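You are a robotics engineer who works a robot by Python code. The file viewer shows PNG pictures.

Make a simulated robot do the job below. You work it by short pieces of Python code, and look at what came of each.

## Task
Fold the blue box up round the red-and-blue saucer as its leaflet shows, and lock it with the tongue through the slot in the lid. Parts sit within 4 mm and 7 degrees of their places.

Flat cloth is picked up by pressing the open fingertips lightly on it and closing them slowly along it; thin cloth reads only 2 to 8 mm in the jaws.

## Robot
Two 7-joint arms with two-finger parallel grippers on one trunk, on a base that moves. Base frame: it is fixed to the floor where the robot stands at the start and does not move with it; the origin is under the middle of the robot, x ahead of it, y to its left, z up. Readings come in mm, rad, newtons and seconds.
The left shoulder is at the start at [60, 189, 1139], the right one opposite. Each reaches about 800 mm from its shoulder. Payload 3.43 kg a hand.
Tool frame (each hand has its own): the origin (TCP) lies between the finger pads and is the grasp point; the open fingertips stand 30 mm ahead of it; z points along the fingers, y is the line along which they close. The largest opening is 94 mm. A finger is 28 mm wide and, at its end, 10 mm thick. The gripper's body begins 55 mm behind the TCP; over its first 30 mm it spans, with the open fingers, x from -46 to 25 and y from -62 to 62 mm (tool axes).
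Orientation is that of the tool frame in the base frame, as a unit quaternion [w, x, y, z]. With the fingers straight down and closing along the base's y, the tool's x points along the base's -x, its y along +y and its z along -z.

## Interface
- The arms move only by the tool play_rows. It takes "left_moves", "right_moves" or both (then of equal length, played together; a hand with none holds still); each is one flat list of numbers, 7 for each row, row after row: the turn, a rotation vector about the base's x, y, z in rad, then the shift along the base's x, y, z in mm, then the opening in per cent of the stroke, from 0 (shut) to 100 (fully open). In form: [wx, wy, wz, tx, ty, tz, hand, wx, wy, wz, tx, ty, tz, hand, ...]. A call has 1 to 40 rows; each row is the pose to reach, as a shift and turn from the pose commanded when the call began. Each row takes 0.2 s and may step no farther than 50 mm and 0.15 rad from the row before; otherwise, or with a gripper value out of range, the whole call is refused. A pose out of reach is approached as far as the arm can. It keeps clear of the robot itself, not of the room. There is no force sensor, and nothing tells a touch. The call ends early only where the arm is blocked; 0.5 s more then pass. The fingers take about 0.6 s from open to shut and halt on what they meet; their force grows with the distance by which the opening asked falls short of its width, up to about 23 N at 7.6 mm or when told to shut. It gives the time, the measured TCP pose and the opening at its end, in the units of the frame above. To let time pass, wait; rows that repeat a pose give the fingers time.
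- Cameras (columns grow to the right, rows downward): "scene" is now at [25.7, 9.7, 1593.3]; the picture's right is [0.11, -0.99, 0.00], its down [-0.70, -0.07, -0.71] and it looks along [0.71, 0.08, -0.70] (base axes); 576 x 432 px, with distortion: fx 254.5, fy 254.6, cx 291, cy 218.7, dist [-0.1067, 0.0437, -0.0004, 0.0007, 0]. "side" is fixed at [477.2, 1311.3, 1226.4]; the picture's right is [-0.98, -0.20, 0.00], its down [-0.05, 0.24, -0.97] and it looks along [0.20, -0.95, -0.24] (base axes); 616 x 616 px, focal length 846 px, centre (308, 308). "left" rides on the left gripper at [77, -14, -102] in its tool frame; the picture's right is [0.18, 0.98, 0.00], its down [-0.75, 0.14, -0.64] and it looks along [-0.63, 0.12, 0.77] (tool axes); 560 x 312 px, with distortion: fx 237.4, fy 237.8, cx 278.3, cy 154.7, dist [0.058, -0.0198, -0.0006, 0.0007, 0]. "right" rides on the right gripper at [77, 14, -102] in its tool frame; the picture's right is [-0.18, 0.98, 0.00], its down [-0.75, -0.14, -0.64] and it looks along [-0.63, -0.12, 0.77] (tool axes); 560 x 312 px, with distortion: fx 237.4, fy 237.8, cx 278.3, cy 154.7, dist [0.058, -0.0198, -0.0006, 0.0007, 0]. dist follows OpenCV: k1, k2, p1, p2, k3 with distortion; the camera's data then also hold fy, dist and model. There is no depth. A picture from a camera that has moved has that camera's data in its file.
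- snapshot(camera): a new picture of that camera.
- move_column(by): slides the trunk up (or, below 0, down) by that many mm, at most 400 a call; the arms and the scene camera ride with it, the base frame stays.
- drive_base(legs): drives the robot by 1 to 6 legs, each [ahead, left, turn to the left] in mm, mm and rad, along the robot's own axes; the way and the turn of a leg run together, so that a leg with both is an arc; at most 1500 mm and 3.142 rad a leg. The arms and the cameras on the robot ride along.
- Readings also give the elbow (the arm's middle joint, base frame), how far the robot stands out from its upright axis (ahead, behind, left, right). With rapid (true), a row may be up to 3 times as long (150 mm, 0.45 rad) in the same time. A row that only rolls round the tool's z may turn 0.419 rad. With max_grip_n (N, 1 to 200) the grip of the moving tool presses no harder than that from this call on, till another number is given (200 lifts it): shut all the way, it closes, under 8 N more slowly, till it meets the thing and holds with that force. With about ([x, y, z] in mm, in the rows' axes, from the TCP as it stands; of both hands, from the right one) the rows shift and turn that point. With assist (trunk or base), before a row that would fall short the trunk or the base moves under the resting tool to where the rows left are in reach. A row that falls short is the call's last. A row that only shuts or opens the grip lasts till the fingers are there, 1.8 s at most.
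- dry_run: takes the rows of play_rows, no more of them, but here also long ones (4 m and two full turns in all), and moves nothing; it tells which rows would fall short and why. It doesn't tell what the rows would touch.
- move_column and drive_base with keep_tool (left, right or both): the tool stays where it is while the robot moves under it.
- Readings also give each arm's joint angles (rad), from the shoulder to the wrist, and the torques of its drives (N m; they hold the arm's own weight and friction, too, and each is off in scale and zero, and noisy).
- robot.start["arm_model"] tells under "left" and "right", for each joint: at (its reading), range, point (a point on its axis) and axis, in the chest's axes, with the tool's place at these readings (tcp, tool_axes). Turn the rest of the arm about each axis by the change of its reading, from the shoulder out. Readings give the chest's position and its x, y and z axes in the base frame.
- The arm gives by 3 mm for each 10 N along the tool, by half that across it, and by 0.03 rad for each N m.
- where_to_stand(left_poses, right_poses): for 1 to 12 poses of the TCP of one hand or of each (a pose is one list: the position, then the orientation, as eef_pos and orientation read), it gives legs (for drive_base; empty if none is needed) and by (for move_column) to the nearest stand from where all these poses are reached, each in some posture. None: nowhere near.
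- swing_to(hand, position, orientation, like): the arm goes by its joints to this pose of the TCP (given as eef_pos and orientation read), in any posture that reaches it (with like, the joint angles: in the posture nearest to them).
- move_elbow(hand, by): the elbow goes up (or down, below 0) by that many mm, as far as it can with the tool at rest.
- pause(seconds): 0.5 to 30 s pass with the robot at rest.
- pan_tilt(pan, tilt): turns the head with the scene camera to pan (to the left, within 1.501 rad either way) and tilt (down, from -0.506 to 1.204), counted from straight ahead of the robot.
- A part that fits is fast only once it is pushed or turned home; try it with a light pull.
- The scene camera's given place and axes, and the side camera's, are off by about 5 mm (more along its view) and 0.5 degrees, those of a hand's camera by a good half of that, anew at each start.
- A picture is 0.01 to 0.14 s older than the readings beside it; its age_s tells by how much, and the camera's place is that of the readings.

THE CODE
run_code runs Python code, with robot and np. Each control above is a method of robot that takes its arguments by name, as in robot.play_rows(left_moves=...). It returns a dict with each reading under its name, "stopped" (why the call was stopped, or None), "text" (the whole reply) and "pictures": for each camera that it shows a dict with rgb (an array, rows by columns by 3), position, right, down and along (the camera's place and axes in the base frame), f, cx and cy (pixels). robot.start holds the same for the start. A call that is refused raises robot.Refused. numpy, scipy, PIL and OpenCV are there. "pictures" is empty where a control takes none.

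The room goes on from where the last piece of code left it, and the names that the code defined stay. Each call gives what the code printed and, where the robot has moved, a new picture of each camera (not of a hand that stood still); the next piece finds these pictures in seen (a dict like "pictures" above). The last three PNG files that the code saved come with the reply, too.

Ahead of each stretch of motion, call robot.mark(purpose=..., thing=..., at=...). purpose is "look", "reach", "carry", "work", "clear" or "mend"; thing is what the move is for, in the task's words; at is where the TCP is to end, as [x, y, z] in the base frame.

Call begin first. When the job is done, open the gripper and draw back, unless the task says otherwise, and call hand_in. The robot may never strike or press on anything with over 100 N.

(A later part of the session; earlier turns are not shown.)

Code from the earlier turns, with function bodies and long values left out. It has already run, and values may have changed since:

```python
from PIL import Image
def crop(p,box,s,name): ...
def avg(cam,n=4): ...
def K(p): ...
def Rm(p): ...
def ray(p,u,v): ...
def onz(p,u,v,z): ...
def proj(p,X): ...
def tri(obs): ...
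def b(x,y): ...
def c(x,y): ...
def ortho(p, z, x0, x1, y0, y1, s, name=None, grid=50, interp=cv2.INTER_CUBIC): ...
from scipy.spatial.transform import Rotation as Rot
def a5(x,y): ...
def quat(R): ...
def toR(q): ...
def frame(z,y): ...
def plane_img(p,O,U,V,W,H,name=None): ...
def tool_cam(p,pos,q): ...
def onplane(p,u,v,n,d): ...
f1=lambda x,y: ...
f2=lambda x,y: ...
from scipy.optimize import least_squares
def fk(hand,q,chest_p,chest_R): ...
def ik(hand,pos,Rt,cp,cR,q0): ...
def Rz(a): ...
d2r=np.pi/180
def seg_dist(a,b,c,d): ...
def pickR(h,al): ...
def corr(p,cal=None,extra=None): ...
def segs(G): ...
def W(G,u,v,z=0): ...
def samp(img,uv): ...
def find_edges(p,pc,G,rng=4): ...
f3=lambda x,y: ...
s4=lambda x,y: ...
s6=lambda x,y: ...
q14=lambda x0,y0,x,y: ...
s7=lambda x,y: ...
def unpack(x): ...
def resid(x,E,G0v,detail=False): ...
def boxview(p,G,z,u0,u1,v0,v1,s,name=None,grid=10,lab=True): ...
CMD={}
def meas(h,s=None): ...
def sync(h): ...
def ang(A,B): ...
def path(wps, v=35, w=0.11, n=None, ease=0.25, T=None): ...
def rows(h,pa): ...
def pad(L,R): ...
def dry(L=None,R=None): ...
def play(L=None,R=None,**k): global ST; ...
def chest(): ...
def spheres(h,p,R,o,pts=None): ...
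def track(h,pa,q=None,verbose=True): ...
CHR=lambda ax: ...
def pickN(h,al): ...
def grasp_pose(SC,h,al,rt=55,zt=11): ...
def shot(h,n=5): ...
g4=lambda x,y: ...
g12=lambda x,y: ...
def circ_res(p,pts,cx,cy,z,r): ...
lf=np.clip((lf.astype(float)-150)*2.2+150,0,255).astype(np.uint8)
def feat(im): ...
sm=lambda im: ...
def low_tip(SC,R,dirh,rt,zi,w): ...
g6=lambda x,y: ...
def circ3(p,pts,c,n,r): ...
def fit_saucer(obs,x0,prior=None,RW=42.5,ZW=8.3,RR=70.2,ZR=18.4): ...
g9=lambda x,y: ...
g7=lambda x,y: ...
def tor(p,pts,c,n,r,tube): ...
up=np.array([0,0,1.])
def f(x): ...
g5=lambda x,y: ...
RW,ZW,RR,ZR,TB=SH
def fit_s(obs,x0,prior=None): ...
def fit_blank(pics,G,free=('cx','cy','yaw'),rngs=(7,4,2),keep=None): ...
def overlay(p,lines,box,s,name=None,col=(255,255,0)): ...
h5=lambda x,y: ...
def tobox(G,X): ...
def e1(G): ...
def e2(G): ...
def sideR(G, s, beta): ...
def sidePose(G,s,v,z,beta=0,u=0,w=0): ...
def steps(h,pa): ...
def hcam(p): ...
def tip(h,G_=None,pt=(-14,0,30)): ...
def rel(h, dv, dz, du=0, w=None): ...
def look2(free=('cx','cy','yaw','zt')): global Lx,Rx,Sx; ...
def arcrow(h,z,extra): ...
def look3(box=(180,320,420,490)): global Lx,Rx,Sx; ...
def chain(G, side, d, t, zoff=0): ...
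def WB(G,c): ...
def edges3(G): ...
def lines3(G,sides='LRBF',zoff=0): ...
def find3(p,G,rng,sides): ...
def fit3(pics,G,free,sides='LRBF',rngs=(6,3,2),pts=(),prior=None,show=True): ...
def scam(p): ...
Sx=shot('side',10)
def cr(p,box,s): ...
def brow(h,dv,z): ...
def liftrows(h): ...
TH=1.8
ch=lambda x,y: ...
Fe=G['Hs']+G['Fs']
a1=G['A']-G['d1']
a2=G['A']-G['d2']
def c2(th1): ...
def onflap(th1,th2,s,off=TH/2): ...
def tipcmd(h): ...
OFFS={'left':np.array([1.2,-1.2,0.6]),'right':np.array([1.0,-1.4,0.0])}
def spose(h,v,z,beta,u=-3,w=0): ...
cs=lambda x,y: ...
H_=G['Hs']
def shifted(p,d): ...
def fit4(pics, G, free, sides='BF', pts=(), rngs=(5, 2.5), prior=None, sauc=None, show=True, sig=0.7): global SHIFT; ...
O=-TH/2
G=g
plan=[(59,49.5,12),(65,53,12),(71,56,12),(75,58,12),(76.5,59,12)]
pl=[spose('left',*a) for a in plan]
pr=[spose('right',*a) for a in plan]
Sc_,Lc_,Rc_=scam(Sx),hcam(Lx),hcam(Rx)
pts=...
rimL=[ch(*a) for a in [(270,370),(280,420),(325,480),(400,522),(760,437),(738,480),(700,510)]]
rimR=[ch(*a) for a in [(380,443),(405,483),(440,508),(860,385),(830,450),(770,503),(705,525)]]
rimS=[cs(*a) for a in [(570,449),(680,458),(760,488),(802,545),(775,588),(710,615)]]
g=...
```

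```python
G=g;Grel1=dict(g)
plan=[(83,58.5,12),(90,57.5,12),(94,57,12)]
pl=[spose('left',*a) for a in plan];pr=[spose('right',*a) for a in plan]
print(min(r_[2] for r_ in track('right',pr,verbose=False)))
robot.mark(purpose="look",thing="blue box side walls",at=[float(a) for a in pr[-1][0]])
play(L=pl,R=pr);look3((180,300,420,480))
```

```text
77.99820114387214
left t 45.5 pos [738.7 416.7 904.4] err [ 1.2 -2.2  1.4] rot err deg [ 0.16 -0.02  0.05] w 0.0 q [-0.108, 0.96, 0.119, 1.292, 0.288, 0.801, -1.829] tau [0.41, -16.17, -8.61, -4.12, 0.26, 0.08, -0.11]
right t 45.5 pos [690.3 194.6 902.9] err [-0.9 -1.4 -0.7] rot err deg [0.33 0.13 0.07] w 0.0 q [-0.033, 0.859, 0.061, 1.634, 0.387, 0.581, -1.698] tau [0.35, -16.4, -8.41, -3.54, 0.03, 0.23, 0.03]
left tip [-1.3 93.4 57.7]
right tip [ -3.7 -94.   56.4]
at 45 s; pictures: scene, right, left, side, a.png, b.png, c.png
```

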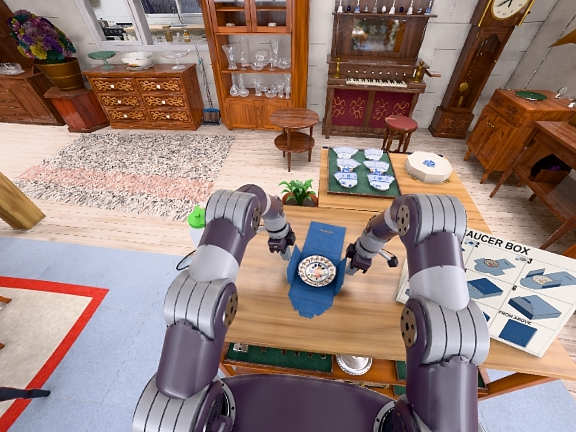

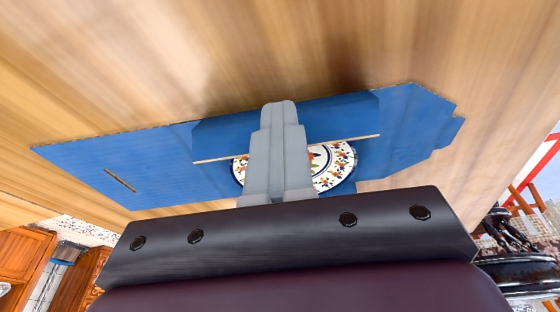

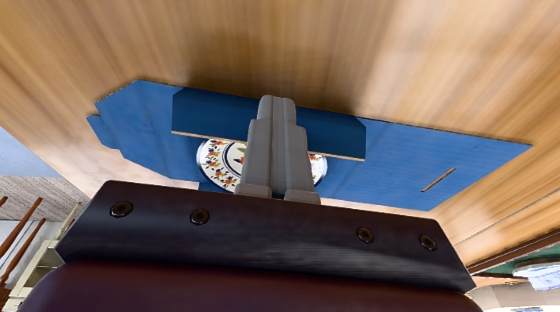

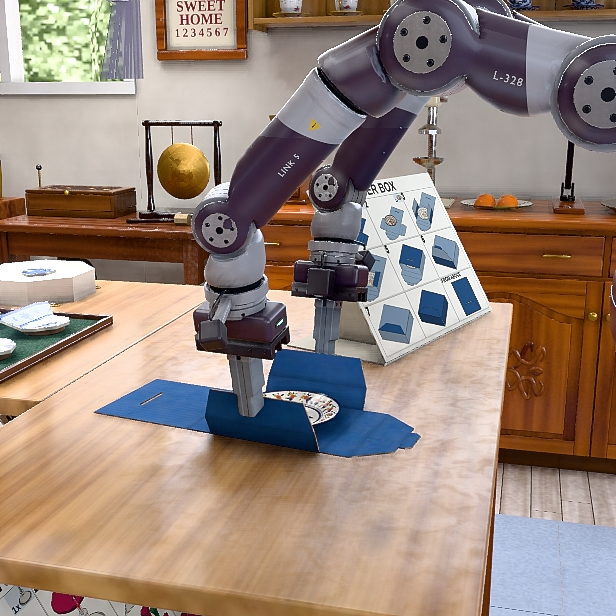

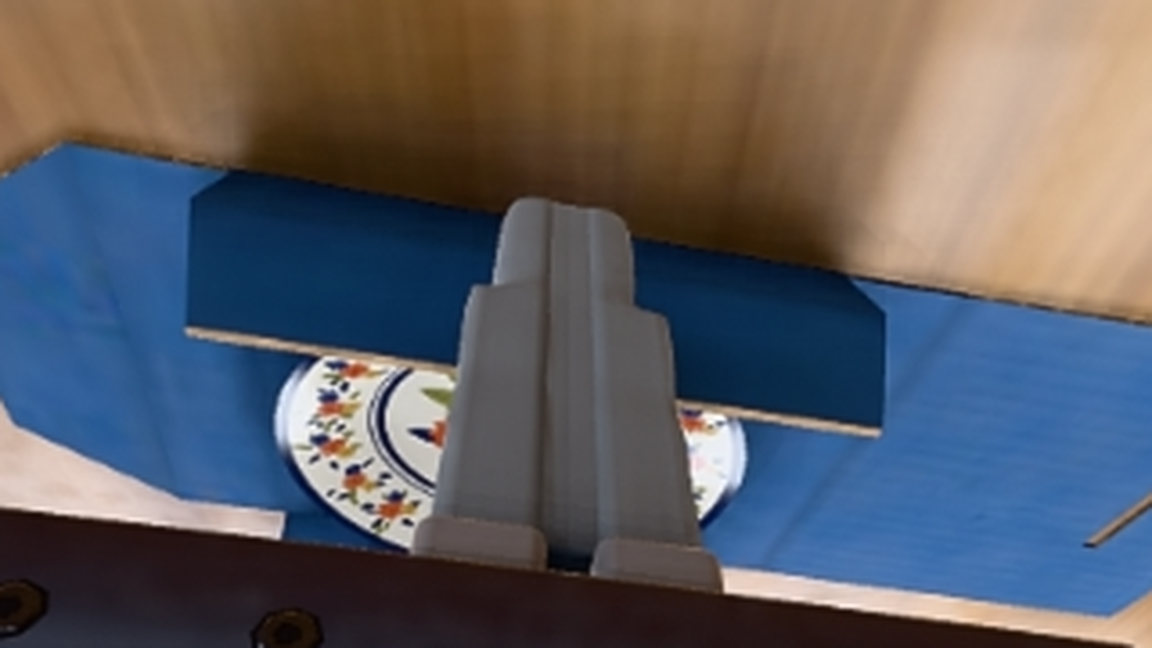

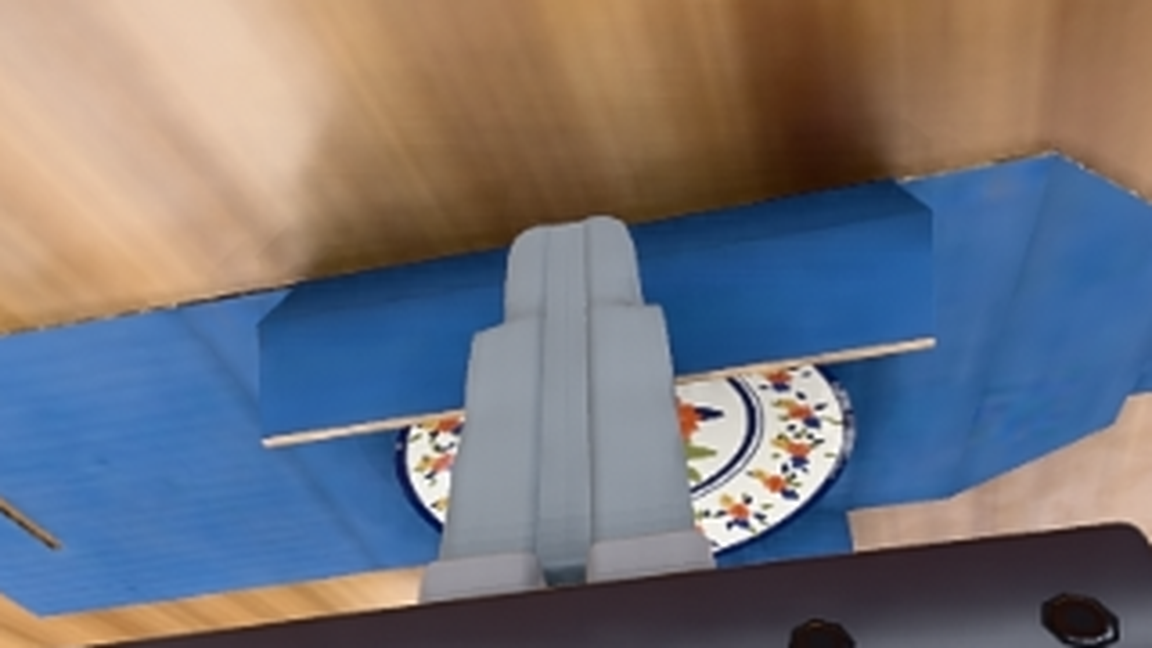

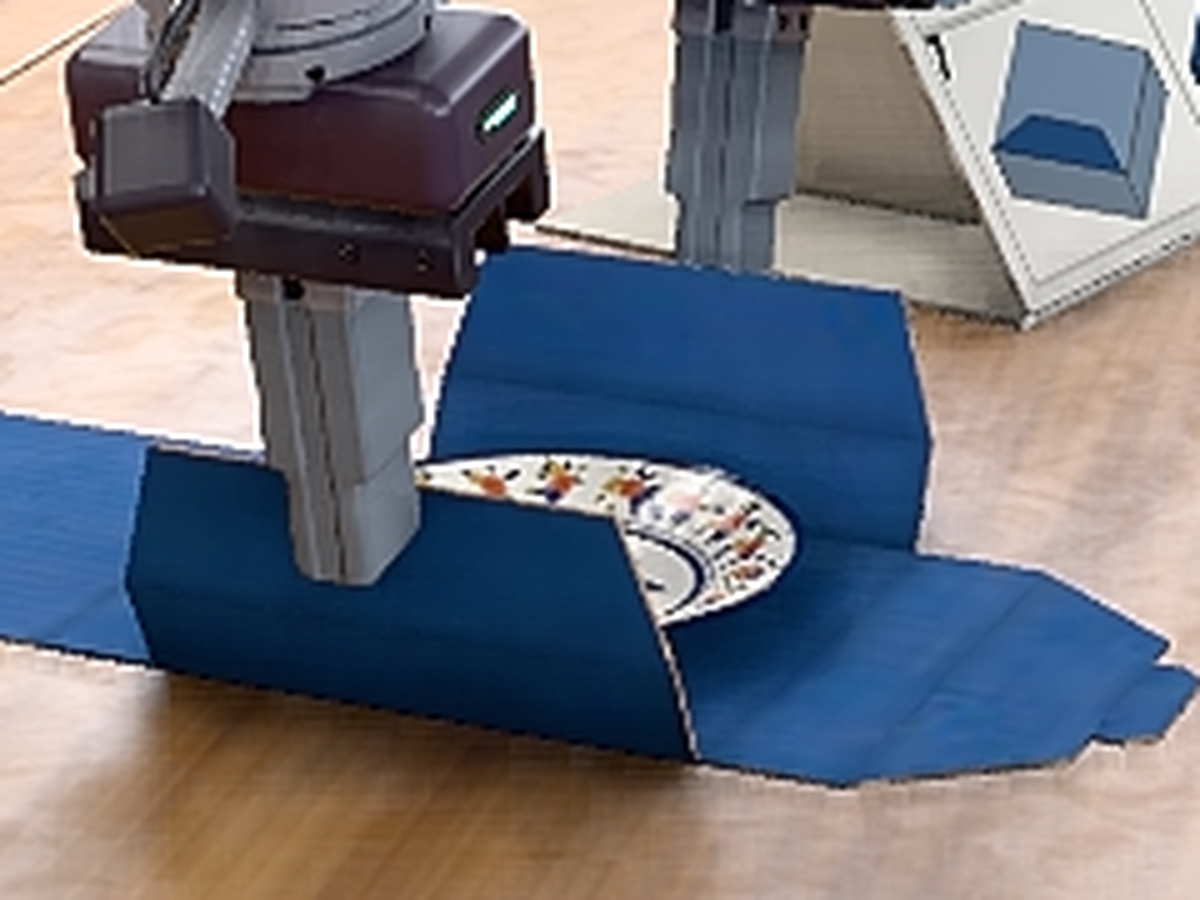

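```python
Sc_,Lc_,Rc_=scam(Sx),hcam(Lx),hcam(Rx)
pts=[(Sc_,'L',(Fe,a2,O),cs(149,446)),(Sc_,'L',(Fe,-a2,O),cs(613,519)),(Sc_,'L',(H_,-a1,O),cs(676,668)),(Sc_,'L',(H_,a1,O),cs(126,583)),
(Sc_,'R',(Fe,-a2,-O),cs(899,293)),(Sc_,'R',(Fe,a2,-O),cs(488,243)),(Sc_,'R',(H_,-a1),cs(932,440)),
(Lc_,'L',(Fe,-a2),ch(186,331)),(Lc_,'L',(Fe,a2),ch(881,432)),(Lc_,'L',(H_,-a1,O),ch(190,199)),(Lc_,'L',(H_,a1,O),ch(886,314)),
(Rc_,'R',(Fe,a2),ch(262,443)),(Rc_,'R',(Fe,-a2),ch(935,343)),(Rc_,'R',(H_,a1,O),ch(257,326)),(Rc_,'R',(H_,-a1,O),ch(933,209))]
g=fit4([Sc_,Lc_,Rc_],dict(G,L1=68,L2=13,R1=68,R2=13),('cx','cy','yaw','zt','L1','L2','R1','R2'),pts=pts)
def gaps(g):
  for h,k in(('left','L'),('right','R')):
    t_=tip(h,g)+tobox(g,W(g,0,0)+SHIFT.get(h,0));ph=(g[k+'1']+g[k+'2'])*d2r;d=np.array([abs(t_[1]),t_[2]])-c2(g[k+'1']);print(h,'s %.1f gap %.1f'%(d@[np.cos(ph),np.sin(ph)],d@[np.sin(ph),-np.cos(ph)]-TH/2))
gaps(g)
```

```text
cx=716.9±0.3 cy=305.7±0.5 yaw=-0.2038±0.001 zt=820.5±0.3 L1=65.2±0.6 L2=13.6±1.1 R1=63.7±0.7 R2=16.0±1.4 [128, 145, 145] rms 0.25 shifts [-0.1 -0.   0.  -0.2  0.  -1.3  1.3  0.1  0.6]
point residuals [(-0.2, 0.0), (-0.0, -0.6), (-0.4, 1.0), (0.1, -0.1), (0.3, -0.5), (0.5, -0.7), (0.0, 0.5), (-0.6, -0.5), (-0.6, 0.2), (0.1, -0.0), (-0.7, 0.1), (1.4, 0.1), (-0.2, -0.3), (0.9, -0.5), (-0.3, 0.2)]
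left s 28.5 gap -0.5
right s 29.4 gap -0.3
at 45 s; pictures: none, as the robot has not moved
```

```python
G=g
def forkR(G,psi=90,beta=0,pitch=0):
    # left hand: psi=0 camera to the left, psi=90 camera toward the robot; beta leans the body left, pitch leans it toward the robot
    R=Rz(psi*d2r)@sideR(G,1,0)
    return Rot.from_rotvec(-e2(G)*pitch*d2r).as_matrix()@Rot.from_rotvec(-e1(G)*beta*d2r).as_matrix()@R
print(np.abs(forkR(G,0,12)-sideR(G,1,12)).max(),forkR(G,90,0,30)[:,2],forkR(G,90)[:,0])
def lpose(v,z,u,psi,beta):
    # v,z: the innermost point of the shut tips' end
    R=forkR(G,psi,beta); C=np.array([[a*14,b_*8.5,30] for a in(1,-1) for b_ in(1,-1)])@R.T
    k=np.argmin(C@e2(G)); cen=R@np.array([0,0,30.]); d=C[k]-cen; d-=e1(G)*(d@e1(G)); o=OFFS['left']
    return (W(G,u,v-o[1],z-o[2])-d-cen,R,0)
wp=[CMD['left'],lpose(108,50,-3,3,12),lpose(126,39,-5,12,11),lpose(139,32,-20,45,9),lpose(139,32,-45,90,6)]
for n in range(13,22):
    pl=path(wp,T=[1.6,1.8,3.6,5],n=n,ease=0.12)
    if steps('left',pl)[1]<0.148:break
t=dry(L=pl);print(n,t)
if 'every row' in t:
    robot.mark(purpose="reach",thing="blue box side flaps",at=[float(a) for a in pl[-1][0]])
    play(L=pl);look3((180,300,420,480))
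```

```text
1.1102230246251565e-16 [ 0.48965136 -0.10120053 -0.8660254 ] [-0.97930272  0.20240105  0.        ]
16 every row is in reach
left t 49.2 pos [703.5 463.3 881.2] err [-0.1 -0.2  0.4] rot err deg [ 0.   -0.05 -0.16] w 0.0 q [-0.068, 0.867, 0.19, 1.477, 0.18, 0.623, -0.243] tau [-0.14, -14.07, -8.85, -3.79, 0.07, 0.14, -0.08]
left tip [-31.  148.4  30.9]
right tip [ -3.6 -94.3  56.2]
at 49 s; pictures: scene, left, side, a.png, b.png, c.png
```

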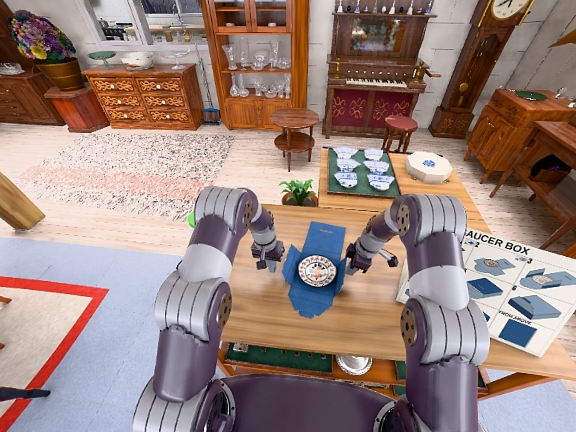

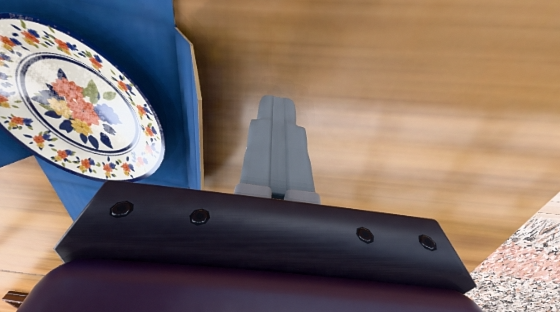

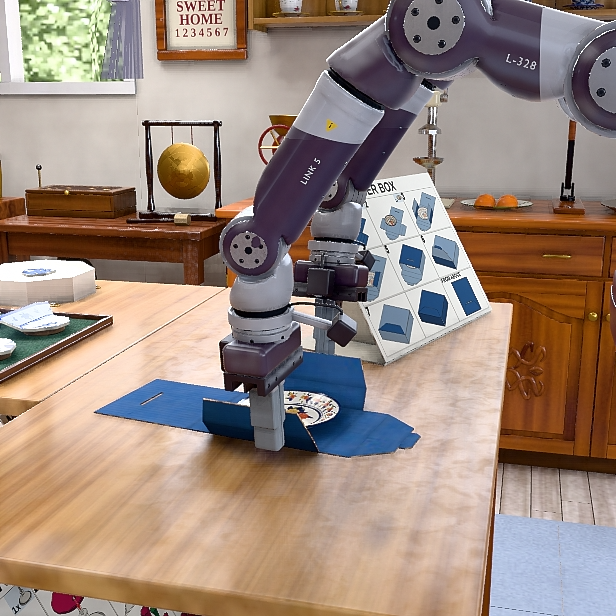

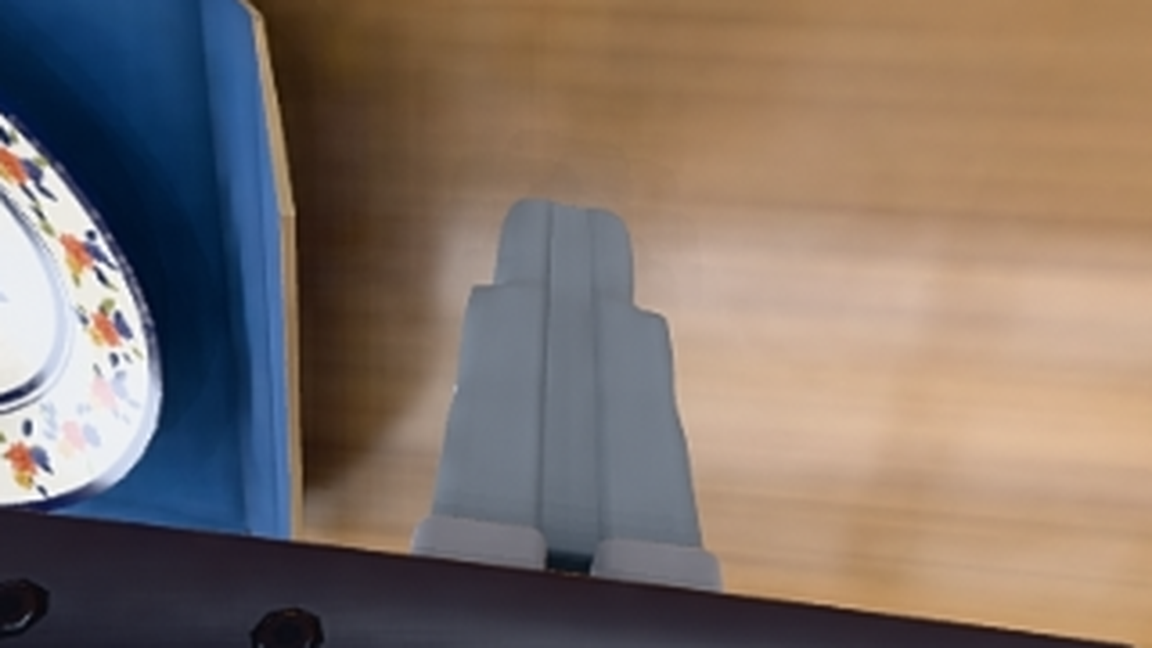

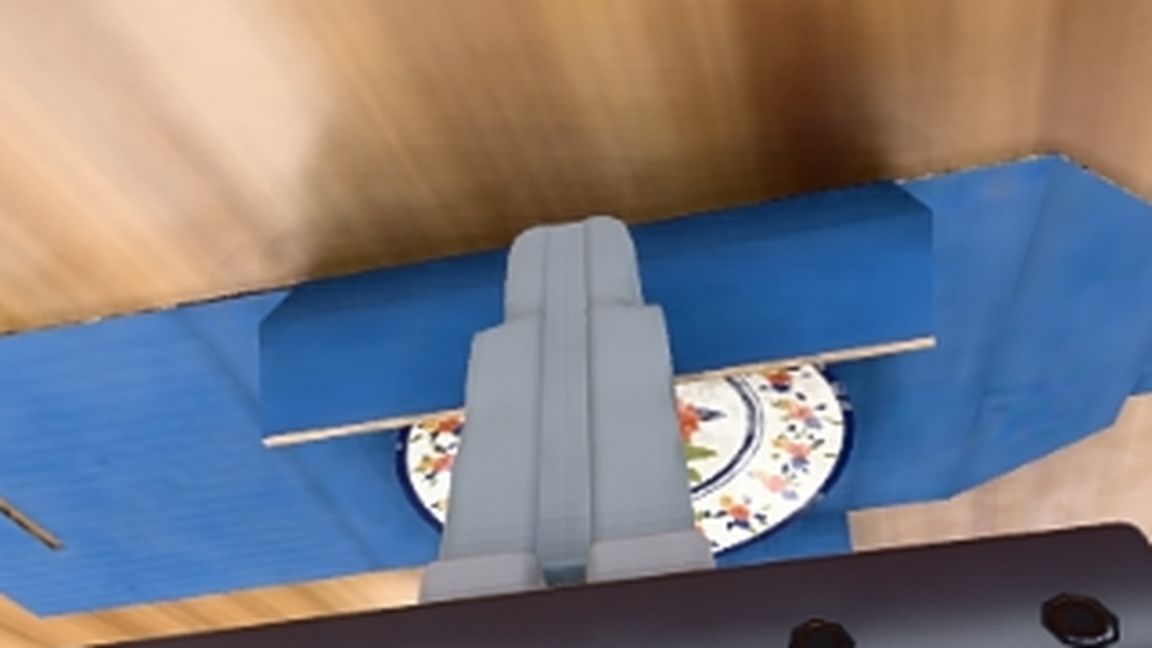

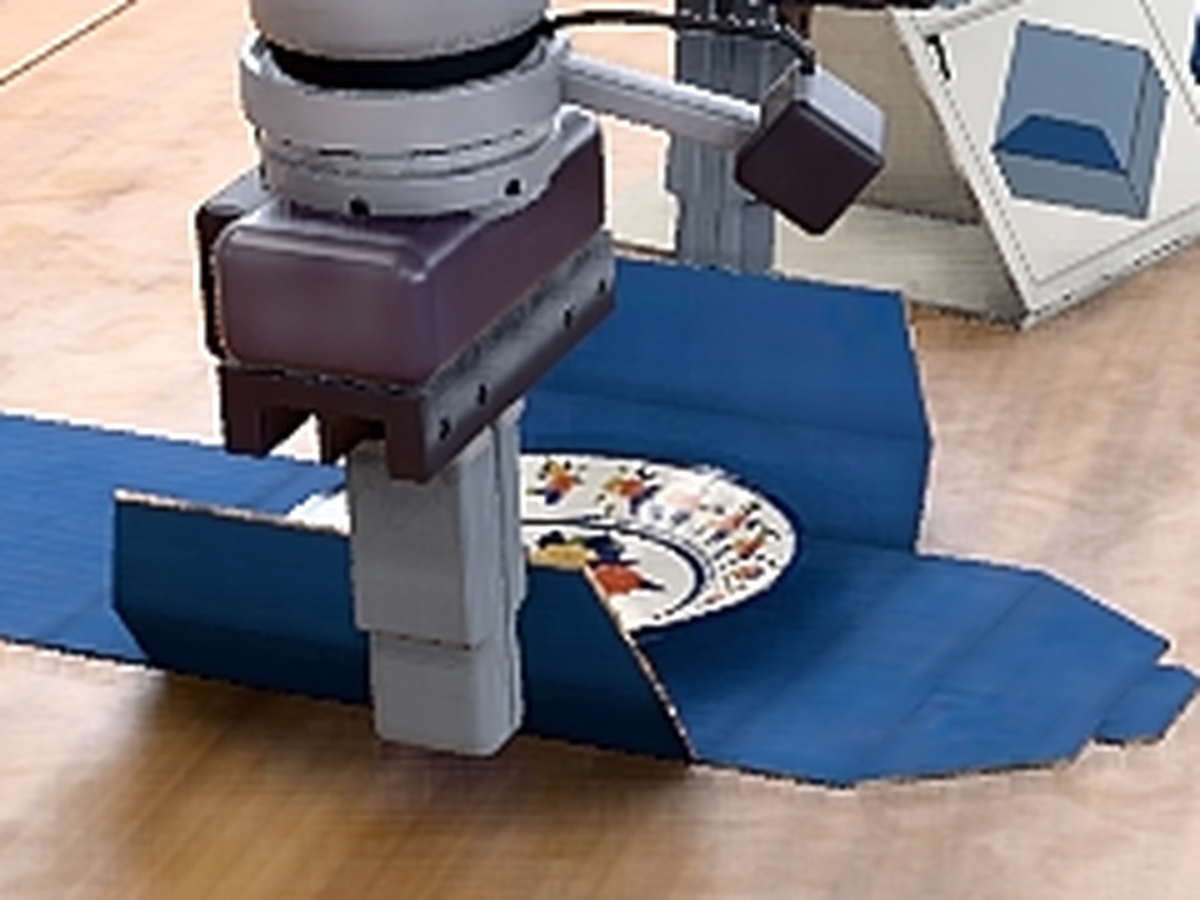

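```python
Sc_,Lc_,Rc_=scam(Sx),hcam(Lx),hcam(Rx)
pts=[(Sc_,'L',(Fe,a2,O),cs(115,497)),(Sc_,'L',(Fe,-a2,O),cs(582,571)),(Sc_,'L',(H_,-a1,O),cs(665,700)),(Sc_,'L',(H_,a1,O),cs(112,608)),
(Sc_,'R',(Fe,-a2,-O),cs(899,293)),(Sc_,'R',(H_,-a1),cs(932,440)),
(Lc_,'L',(Fe,-a2),ch(287,214)),(Lc_,'L',(H_,-a1),ch(257,15)),
(Rc_,'R',(Fe,a2),ch(262,443)),(Rc_,'R',(Fe,-a2),ch(935,343)),(Rc_,'R',(H_,a1,O),ch(257,326)),(Rc_,'R',(H_,-a1,O),ch(933,209))]
g=fit4([Sc_,Lc_,Rc_],dict(G,L1=48,L2=12),('cx','cy','yaw','zt','L1','L2','R1','R2'),pts=pts)
print(onflap(g['L1'],g['L2'],40))
Lc2=shifted(Lc_,SHIFT['left'])
boxview(Lc2,g,TH+ZW,-70,70,-70,70,6,'a.png',grid=0)
real2=boxview(Lc2,dict(g,cx=W(g,2,0)[0],cy=W(g,2,0)[1]),TH+ZW,-70,70,-70,70,6,grid=0)
Image.fromarray(np.hstack([lf,real2])).save('a.png')
C11=shot('scene');C11c=corr(C11)
for z in(1000,1040,1080): print('chest front',z,onz(C11c,290,374,z).round())
```

```text
cx=716.5±0.4 cy=306.2±0.6 yaw=-0.2059±0.001 zt=820.5±0.3 L1=49.7±0.7 L2=14.7±1.1 R1=63.7±0.8 R2=16.1±1.5 [131, 22, 144] rms 0.25 shifts [-0.2  0.  -0.1  1.  -0.7  0.5  1.   0.3  0.8]
point residuals [(-0.1, 0.1), (0.3, 0.1), (-0.5, 0.4), (0.3, 0.2), (0.5, -0.5), (0.3, 0.6), (-0.0, 0.2), (-0.3, 0.1), (2.2, -0.0), (0.3, -0.3), (1.5, -0.6), (-0.0, 0.3)]
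[112.16983347  59.55126141]
chest front 1000 [ 341.  373. 1000.]
chest front 1040 [ 332.  372. 1040.]
chest front 1080 [ 323.  371. 1080.]
at 49 s; pictures: a.png
```

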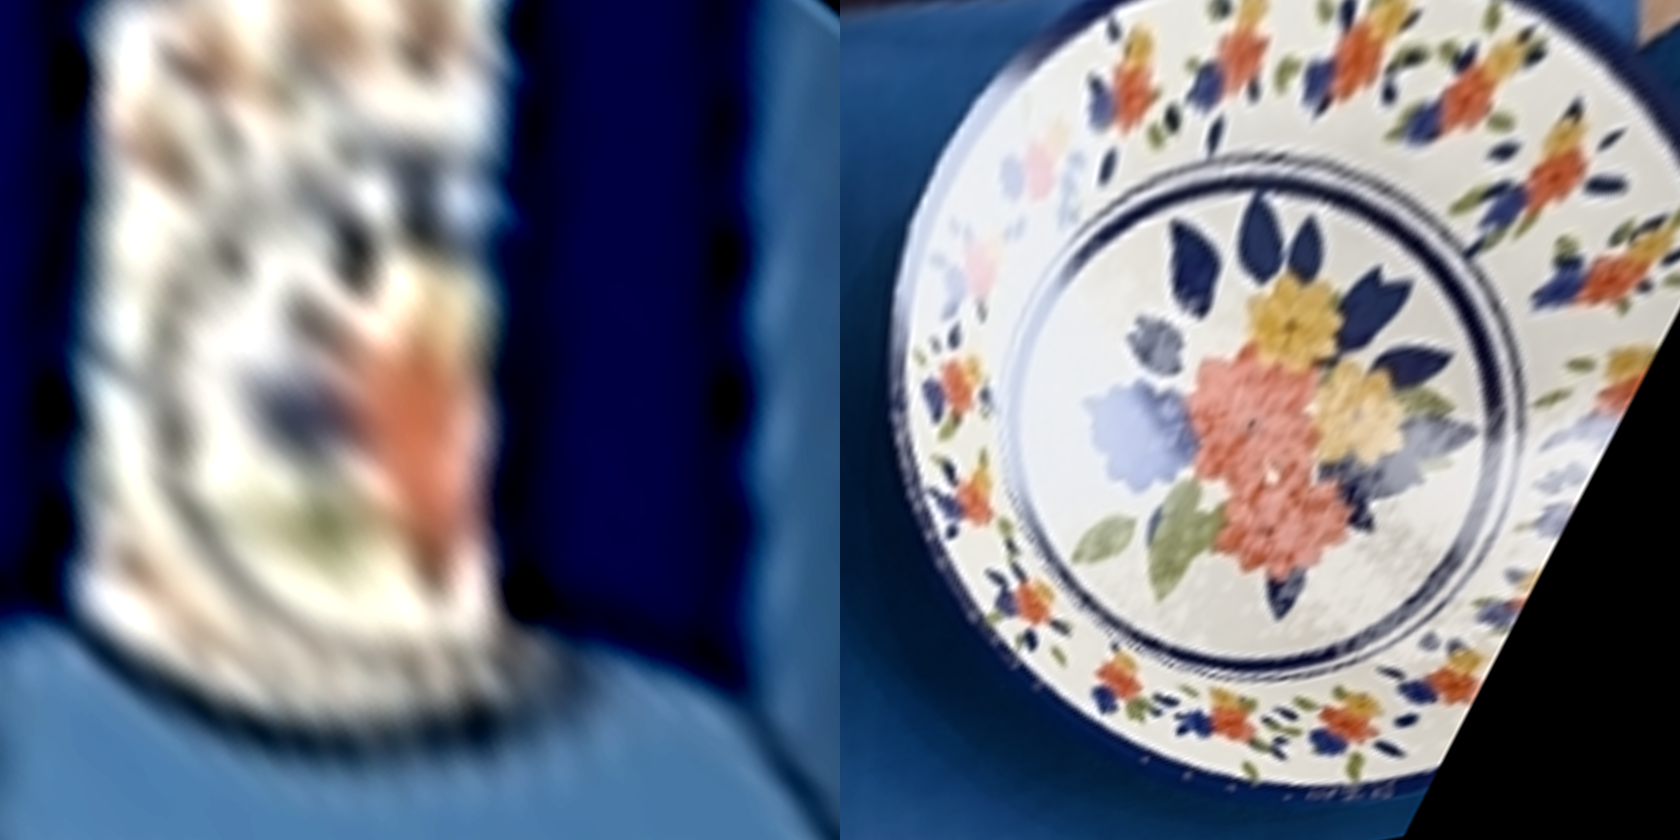

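```python
G=dict(g,cx=716.8,cy=306.0,yaw=-0.205,zt=820.5)
OFFS['left']=np.array([0.8,-1.0,0.5])
UL=-44
lp=[(131,35),(121,39),(112,43),(103,46),(94,48)]
Lrows=[lpose(v,z,UL,90,6) for v,z in lp]; Rrows=[CMD['right']]*3+[spose('right',93.5,55.5,13),spose('right',92.5,52.5,14)]
for th1,th2,s_,be in[(73,16,19,16),(81,17,16,18),(89,18,14,20),(96,19,12.5,22),(100,20,12,24),(101.5,23,12,25)]:
    e=onflap(th1,th2,s_); ph=(th1+th2-90)*d2r; rd=max(0,3*(np.cos(ph)+np.sin(ph)-1))
    Lrows.append(lpose(e[0]-rd*np.cos(ph),e[1]-rd*np.sin(ph),UL,90,6)); Rrows.append(spose('right',e[0],e[1],be))
print(steps('left',Lrows),steps('right',Rrows),min(r_[2] for r_ in track('right',Rrows,verbose=False)));t=dry(L=Lrows,R=Rrows);print(t)
if 'every row' in t:
    robot.mark(purpose="work",thing="blue box side walls",at=[float(a) for a in Lrows[-1][0]])
    play(L=Lrows,R=Rrows);look3((180,300,420,480))
```

```text
(np.float64(10.770329614269013), np.float64(0.0011909001183277714)) (np.float64(8.327999398078132), np.float64(0.03490658503988662)) 65.8391614398739
every row is in reach
left t 51.7 pos [687.8 387.6 890.2] err [-1.  -0.   1.1] rot err deg [0.02 0.19 0.01] w 0.0 q [-0.236, 0.846, 0.19, 1.484, 0.18, 0.621, -0.075] tau [-0.54, -14.83, -7.58, -3.41, 0.31, 0.14, -0.11]
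right t 51.7 pos [696.  219.6 883.7] err [-0.2 -2.3  1.1] rot err deg [-0.    0.29 -0.08] w 0.0 q [0.005, 0.908, 0.133, 1.58, 0.808, 0.614, -2.105] tau [-0.06, -16.25, -8.22, -3.59, 0.39, 0.33, -0.03]
left tip [-31.1  70.8  39.8]
right tip [ -2.8 -63.5  41.9]
at 52 s; pictures: scene, right, left, side, a.png, b.png, c.png
```

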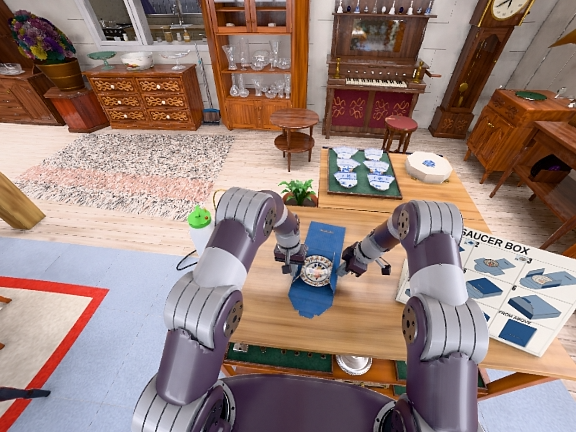

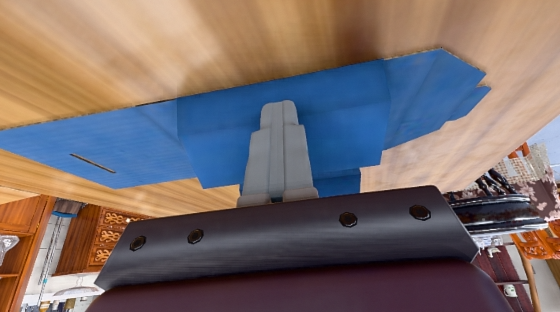

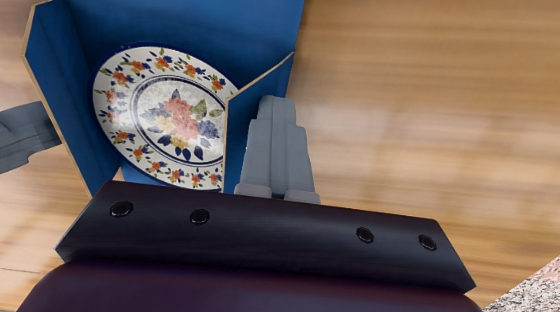

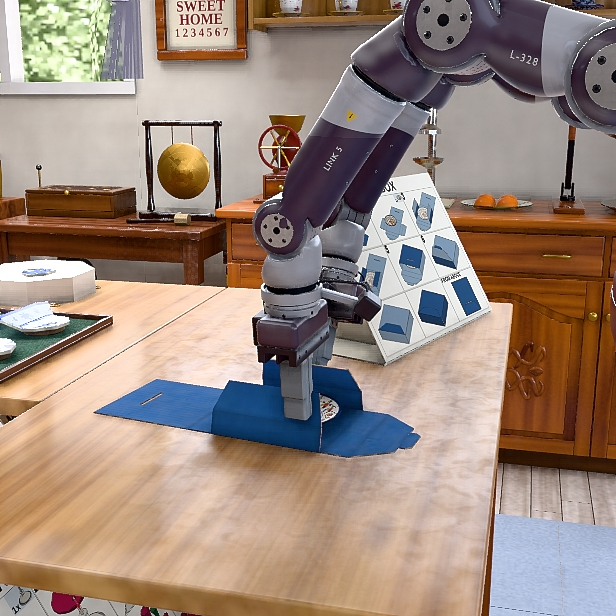

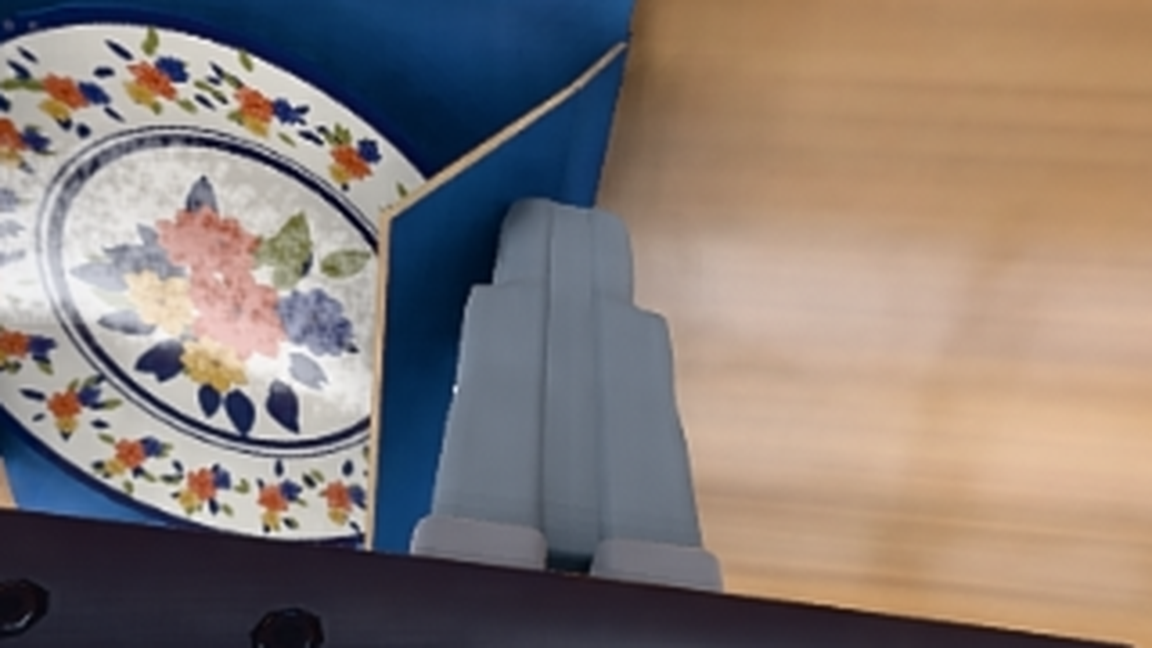

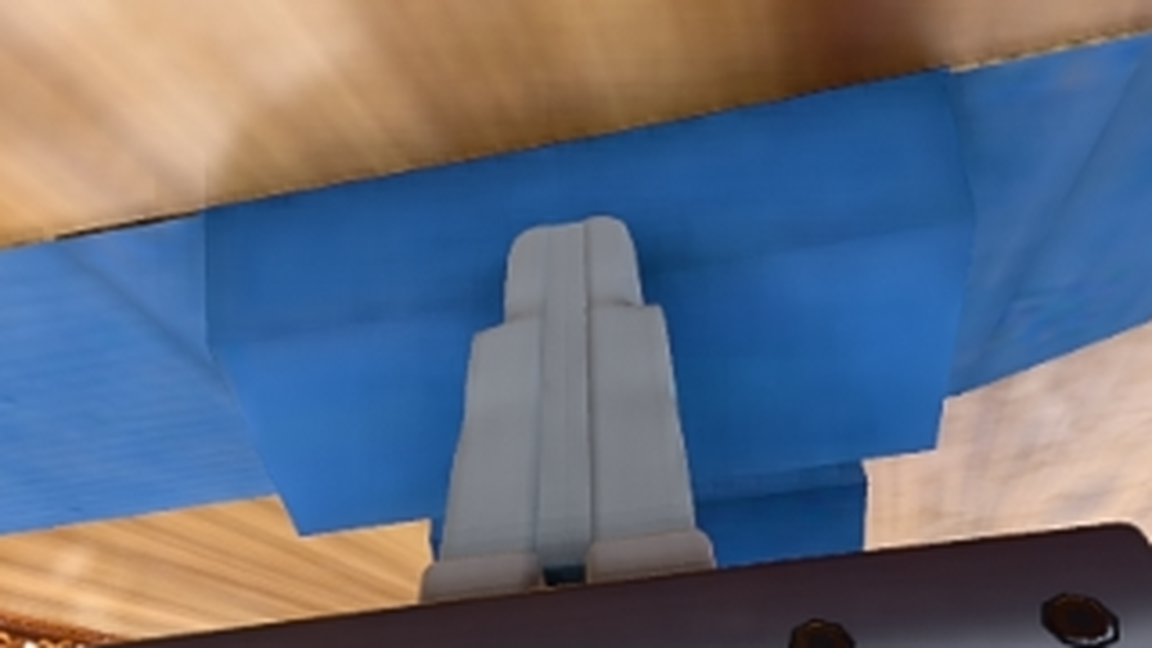

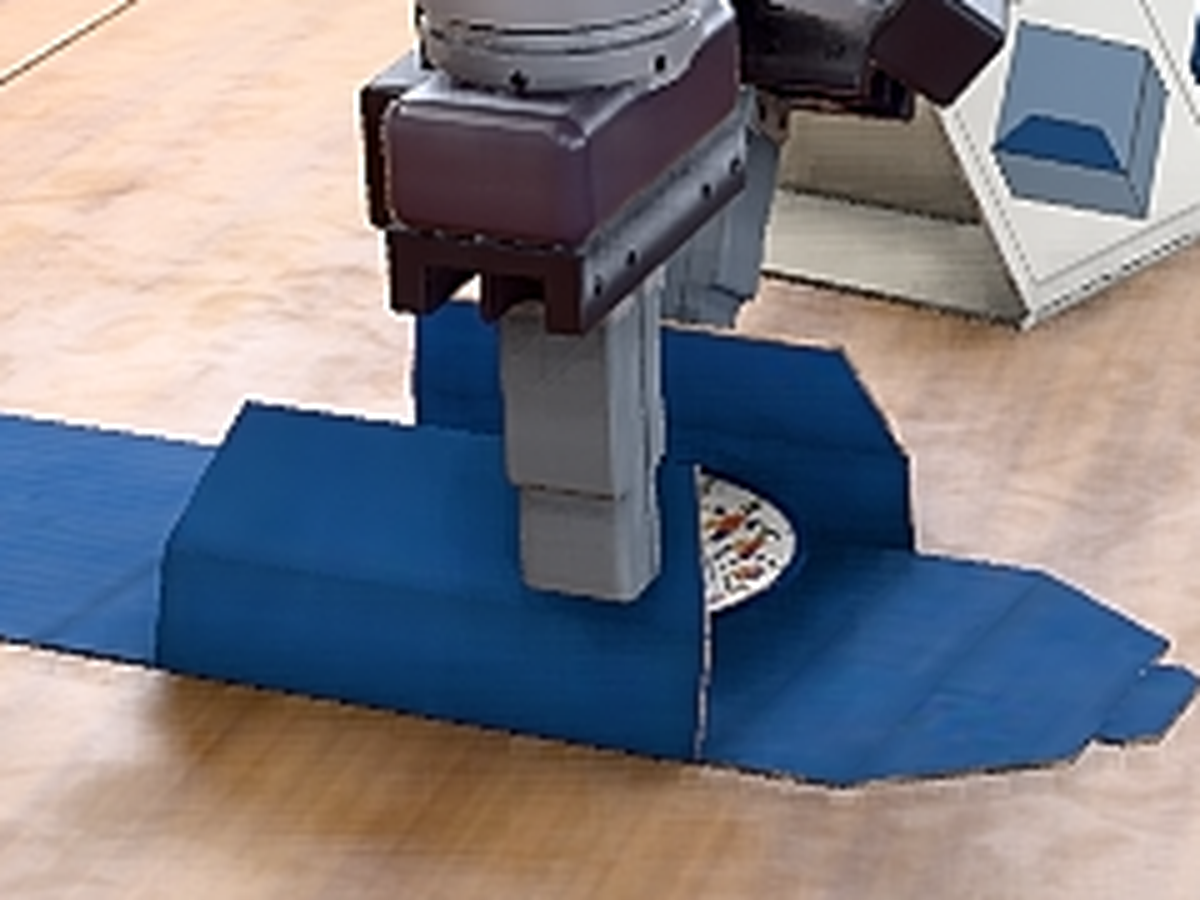

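```python
robot.mark(purpose="carry",thing="blue box",at=[float(a) for a in CMD['left'][0]-132*e1(G)])
du=[0,-2,-7,-14,-21,-25]
Lrows=[rel('left',-0.9,0.2,d) for d in du];Rrows=[rel('right',-1.2,0.2,d) for d in du]
play(L=Lrows,R=Rrows);look3((180,300,460,490))
g=dict(G,cx=G['cx']-25*e1(G)[0],cy=G['cy']-25*e1(G)[1],L1=101,R1=101,L2=26,R2=26)
g=fit4([scam(Sx),hcam(Rx)],g,('cx','cy','yaw'),rngs=(8,4,2))
```

```text
left t 53.3 pos [663.  391.2 889.9] err [-1.2 -0.6  0.6] rot err deg [0.01 0.07 0.01] w 0.0 q [-0.243, 0.773, 0.236, 1.587, 0.201, 0.545, -0.093] tau [-0.84, -12.92, -7.51, -3.08, 0.43, 0.29, -0.07]
right t 53.3 pos [672.9 226.4 882.9] err [ 0.9 -1.7  0.1] rot err deg [-0.19  0.14 -0.03] w 0.0 q [-0.009, 0.831, 0.19, 1.672, 0.904, 0.555, -2.201] tau [-1.52, -15.14, -6.88, -1.86, 0.17, 0.96, -0.01]
left tip [-56.1  69.3  39.5]
right tip [-26.8 -61.6  41. ]
cx=693.7±0.4 cy=311.5±0.6 yaw=-0.1919±0.001 [130, 121] rms 0.2 shifts [-0.1  0.1 -0.1  0.8 -0.4  1.1]
point residuals []
at 53 s; pictures: scene, right, left, side, a.png, b.png, c.png
```

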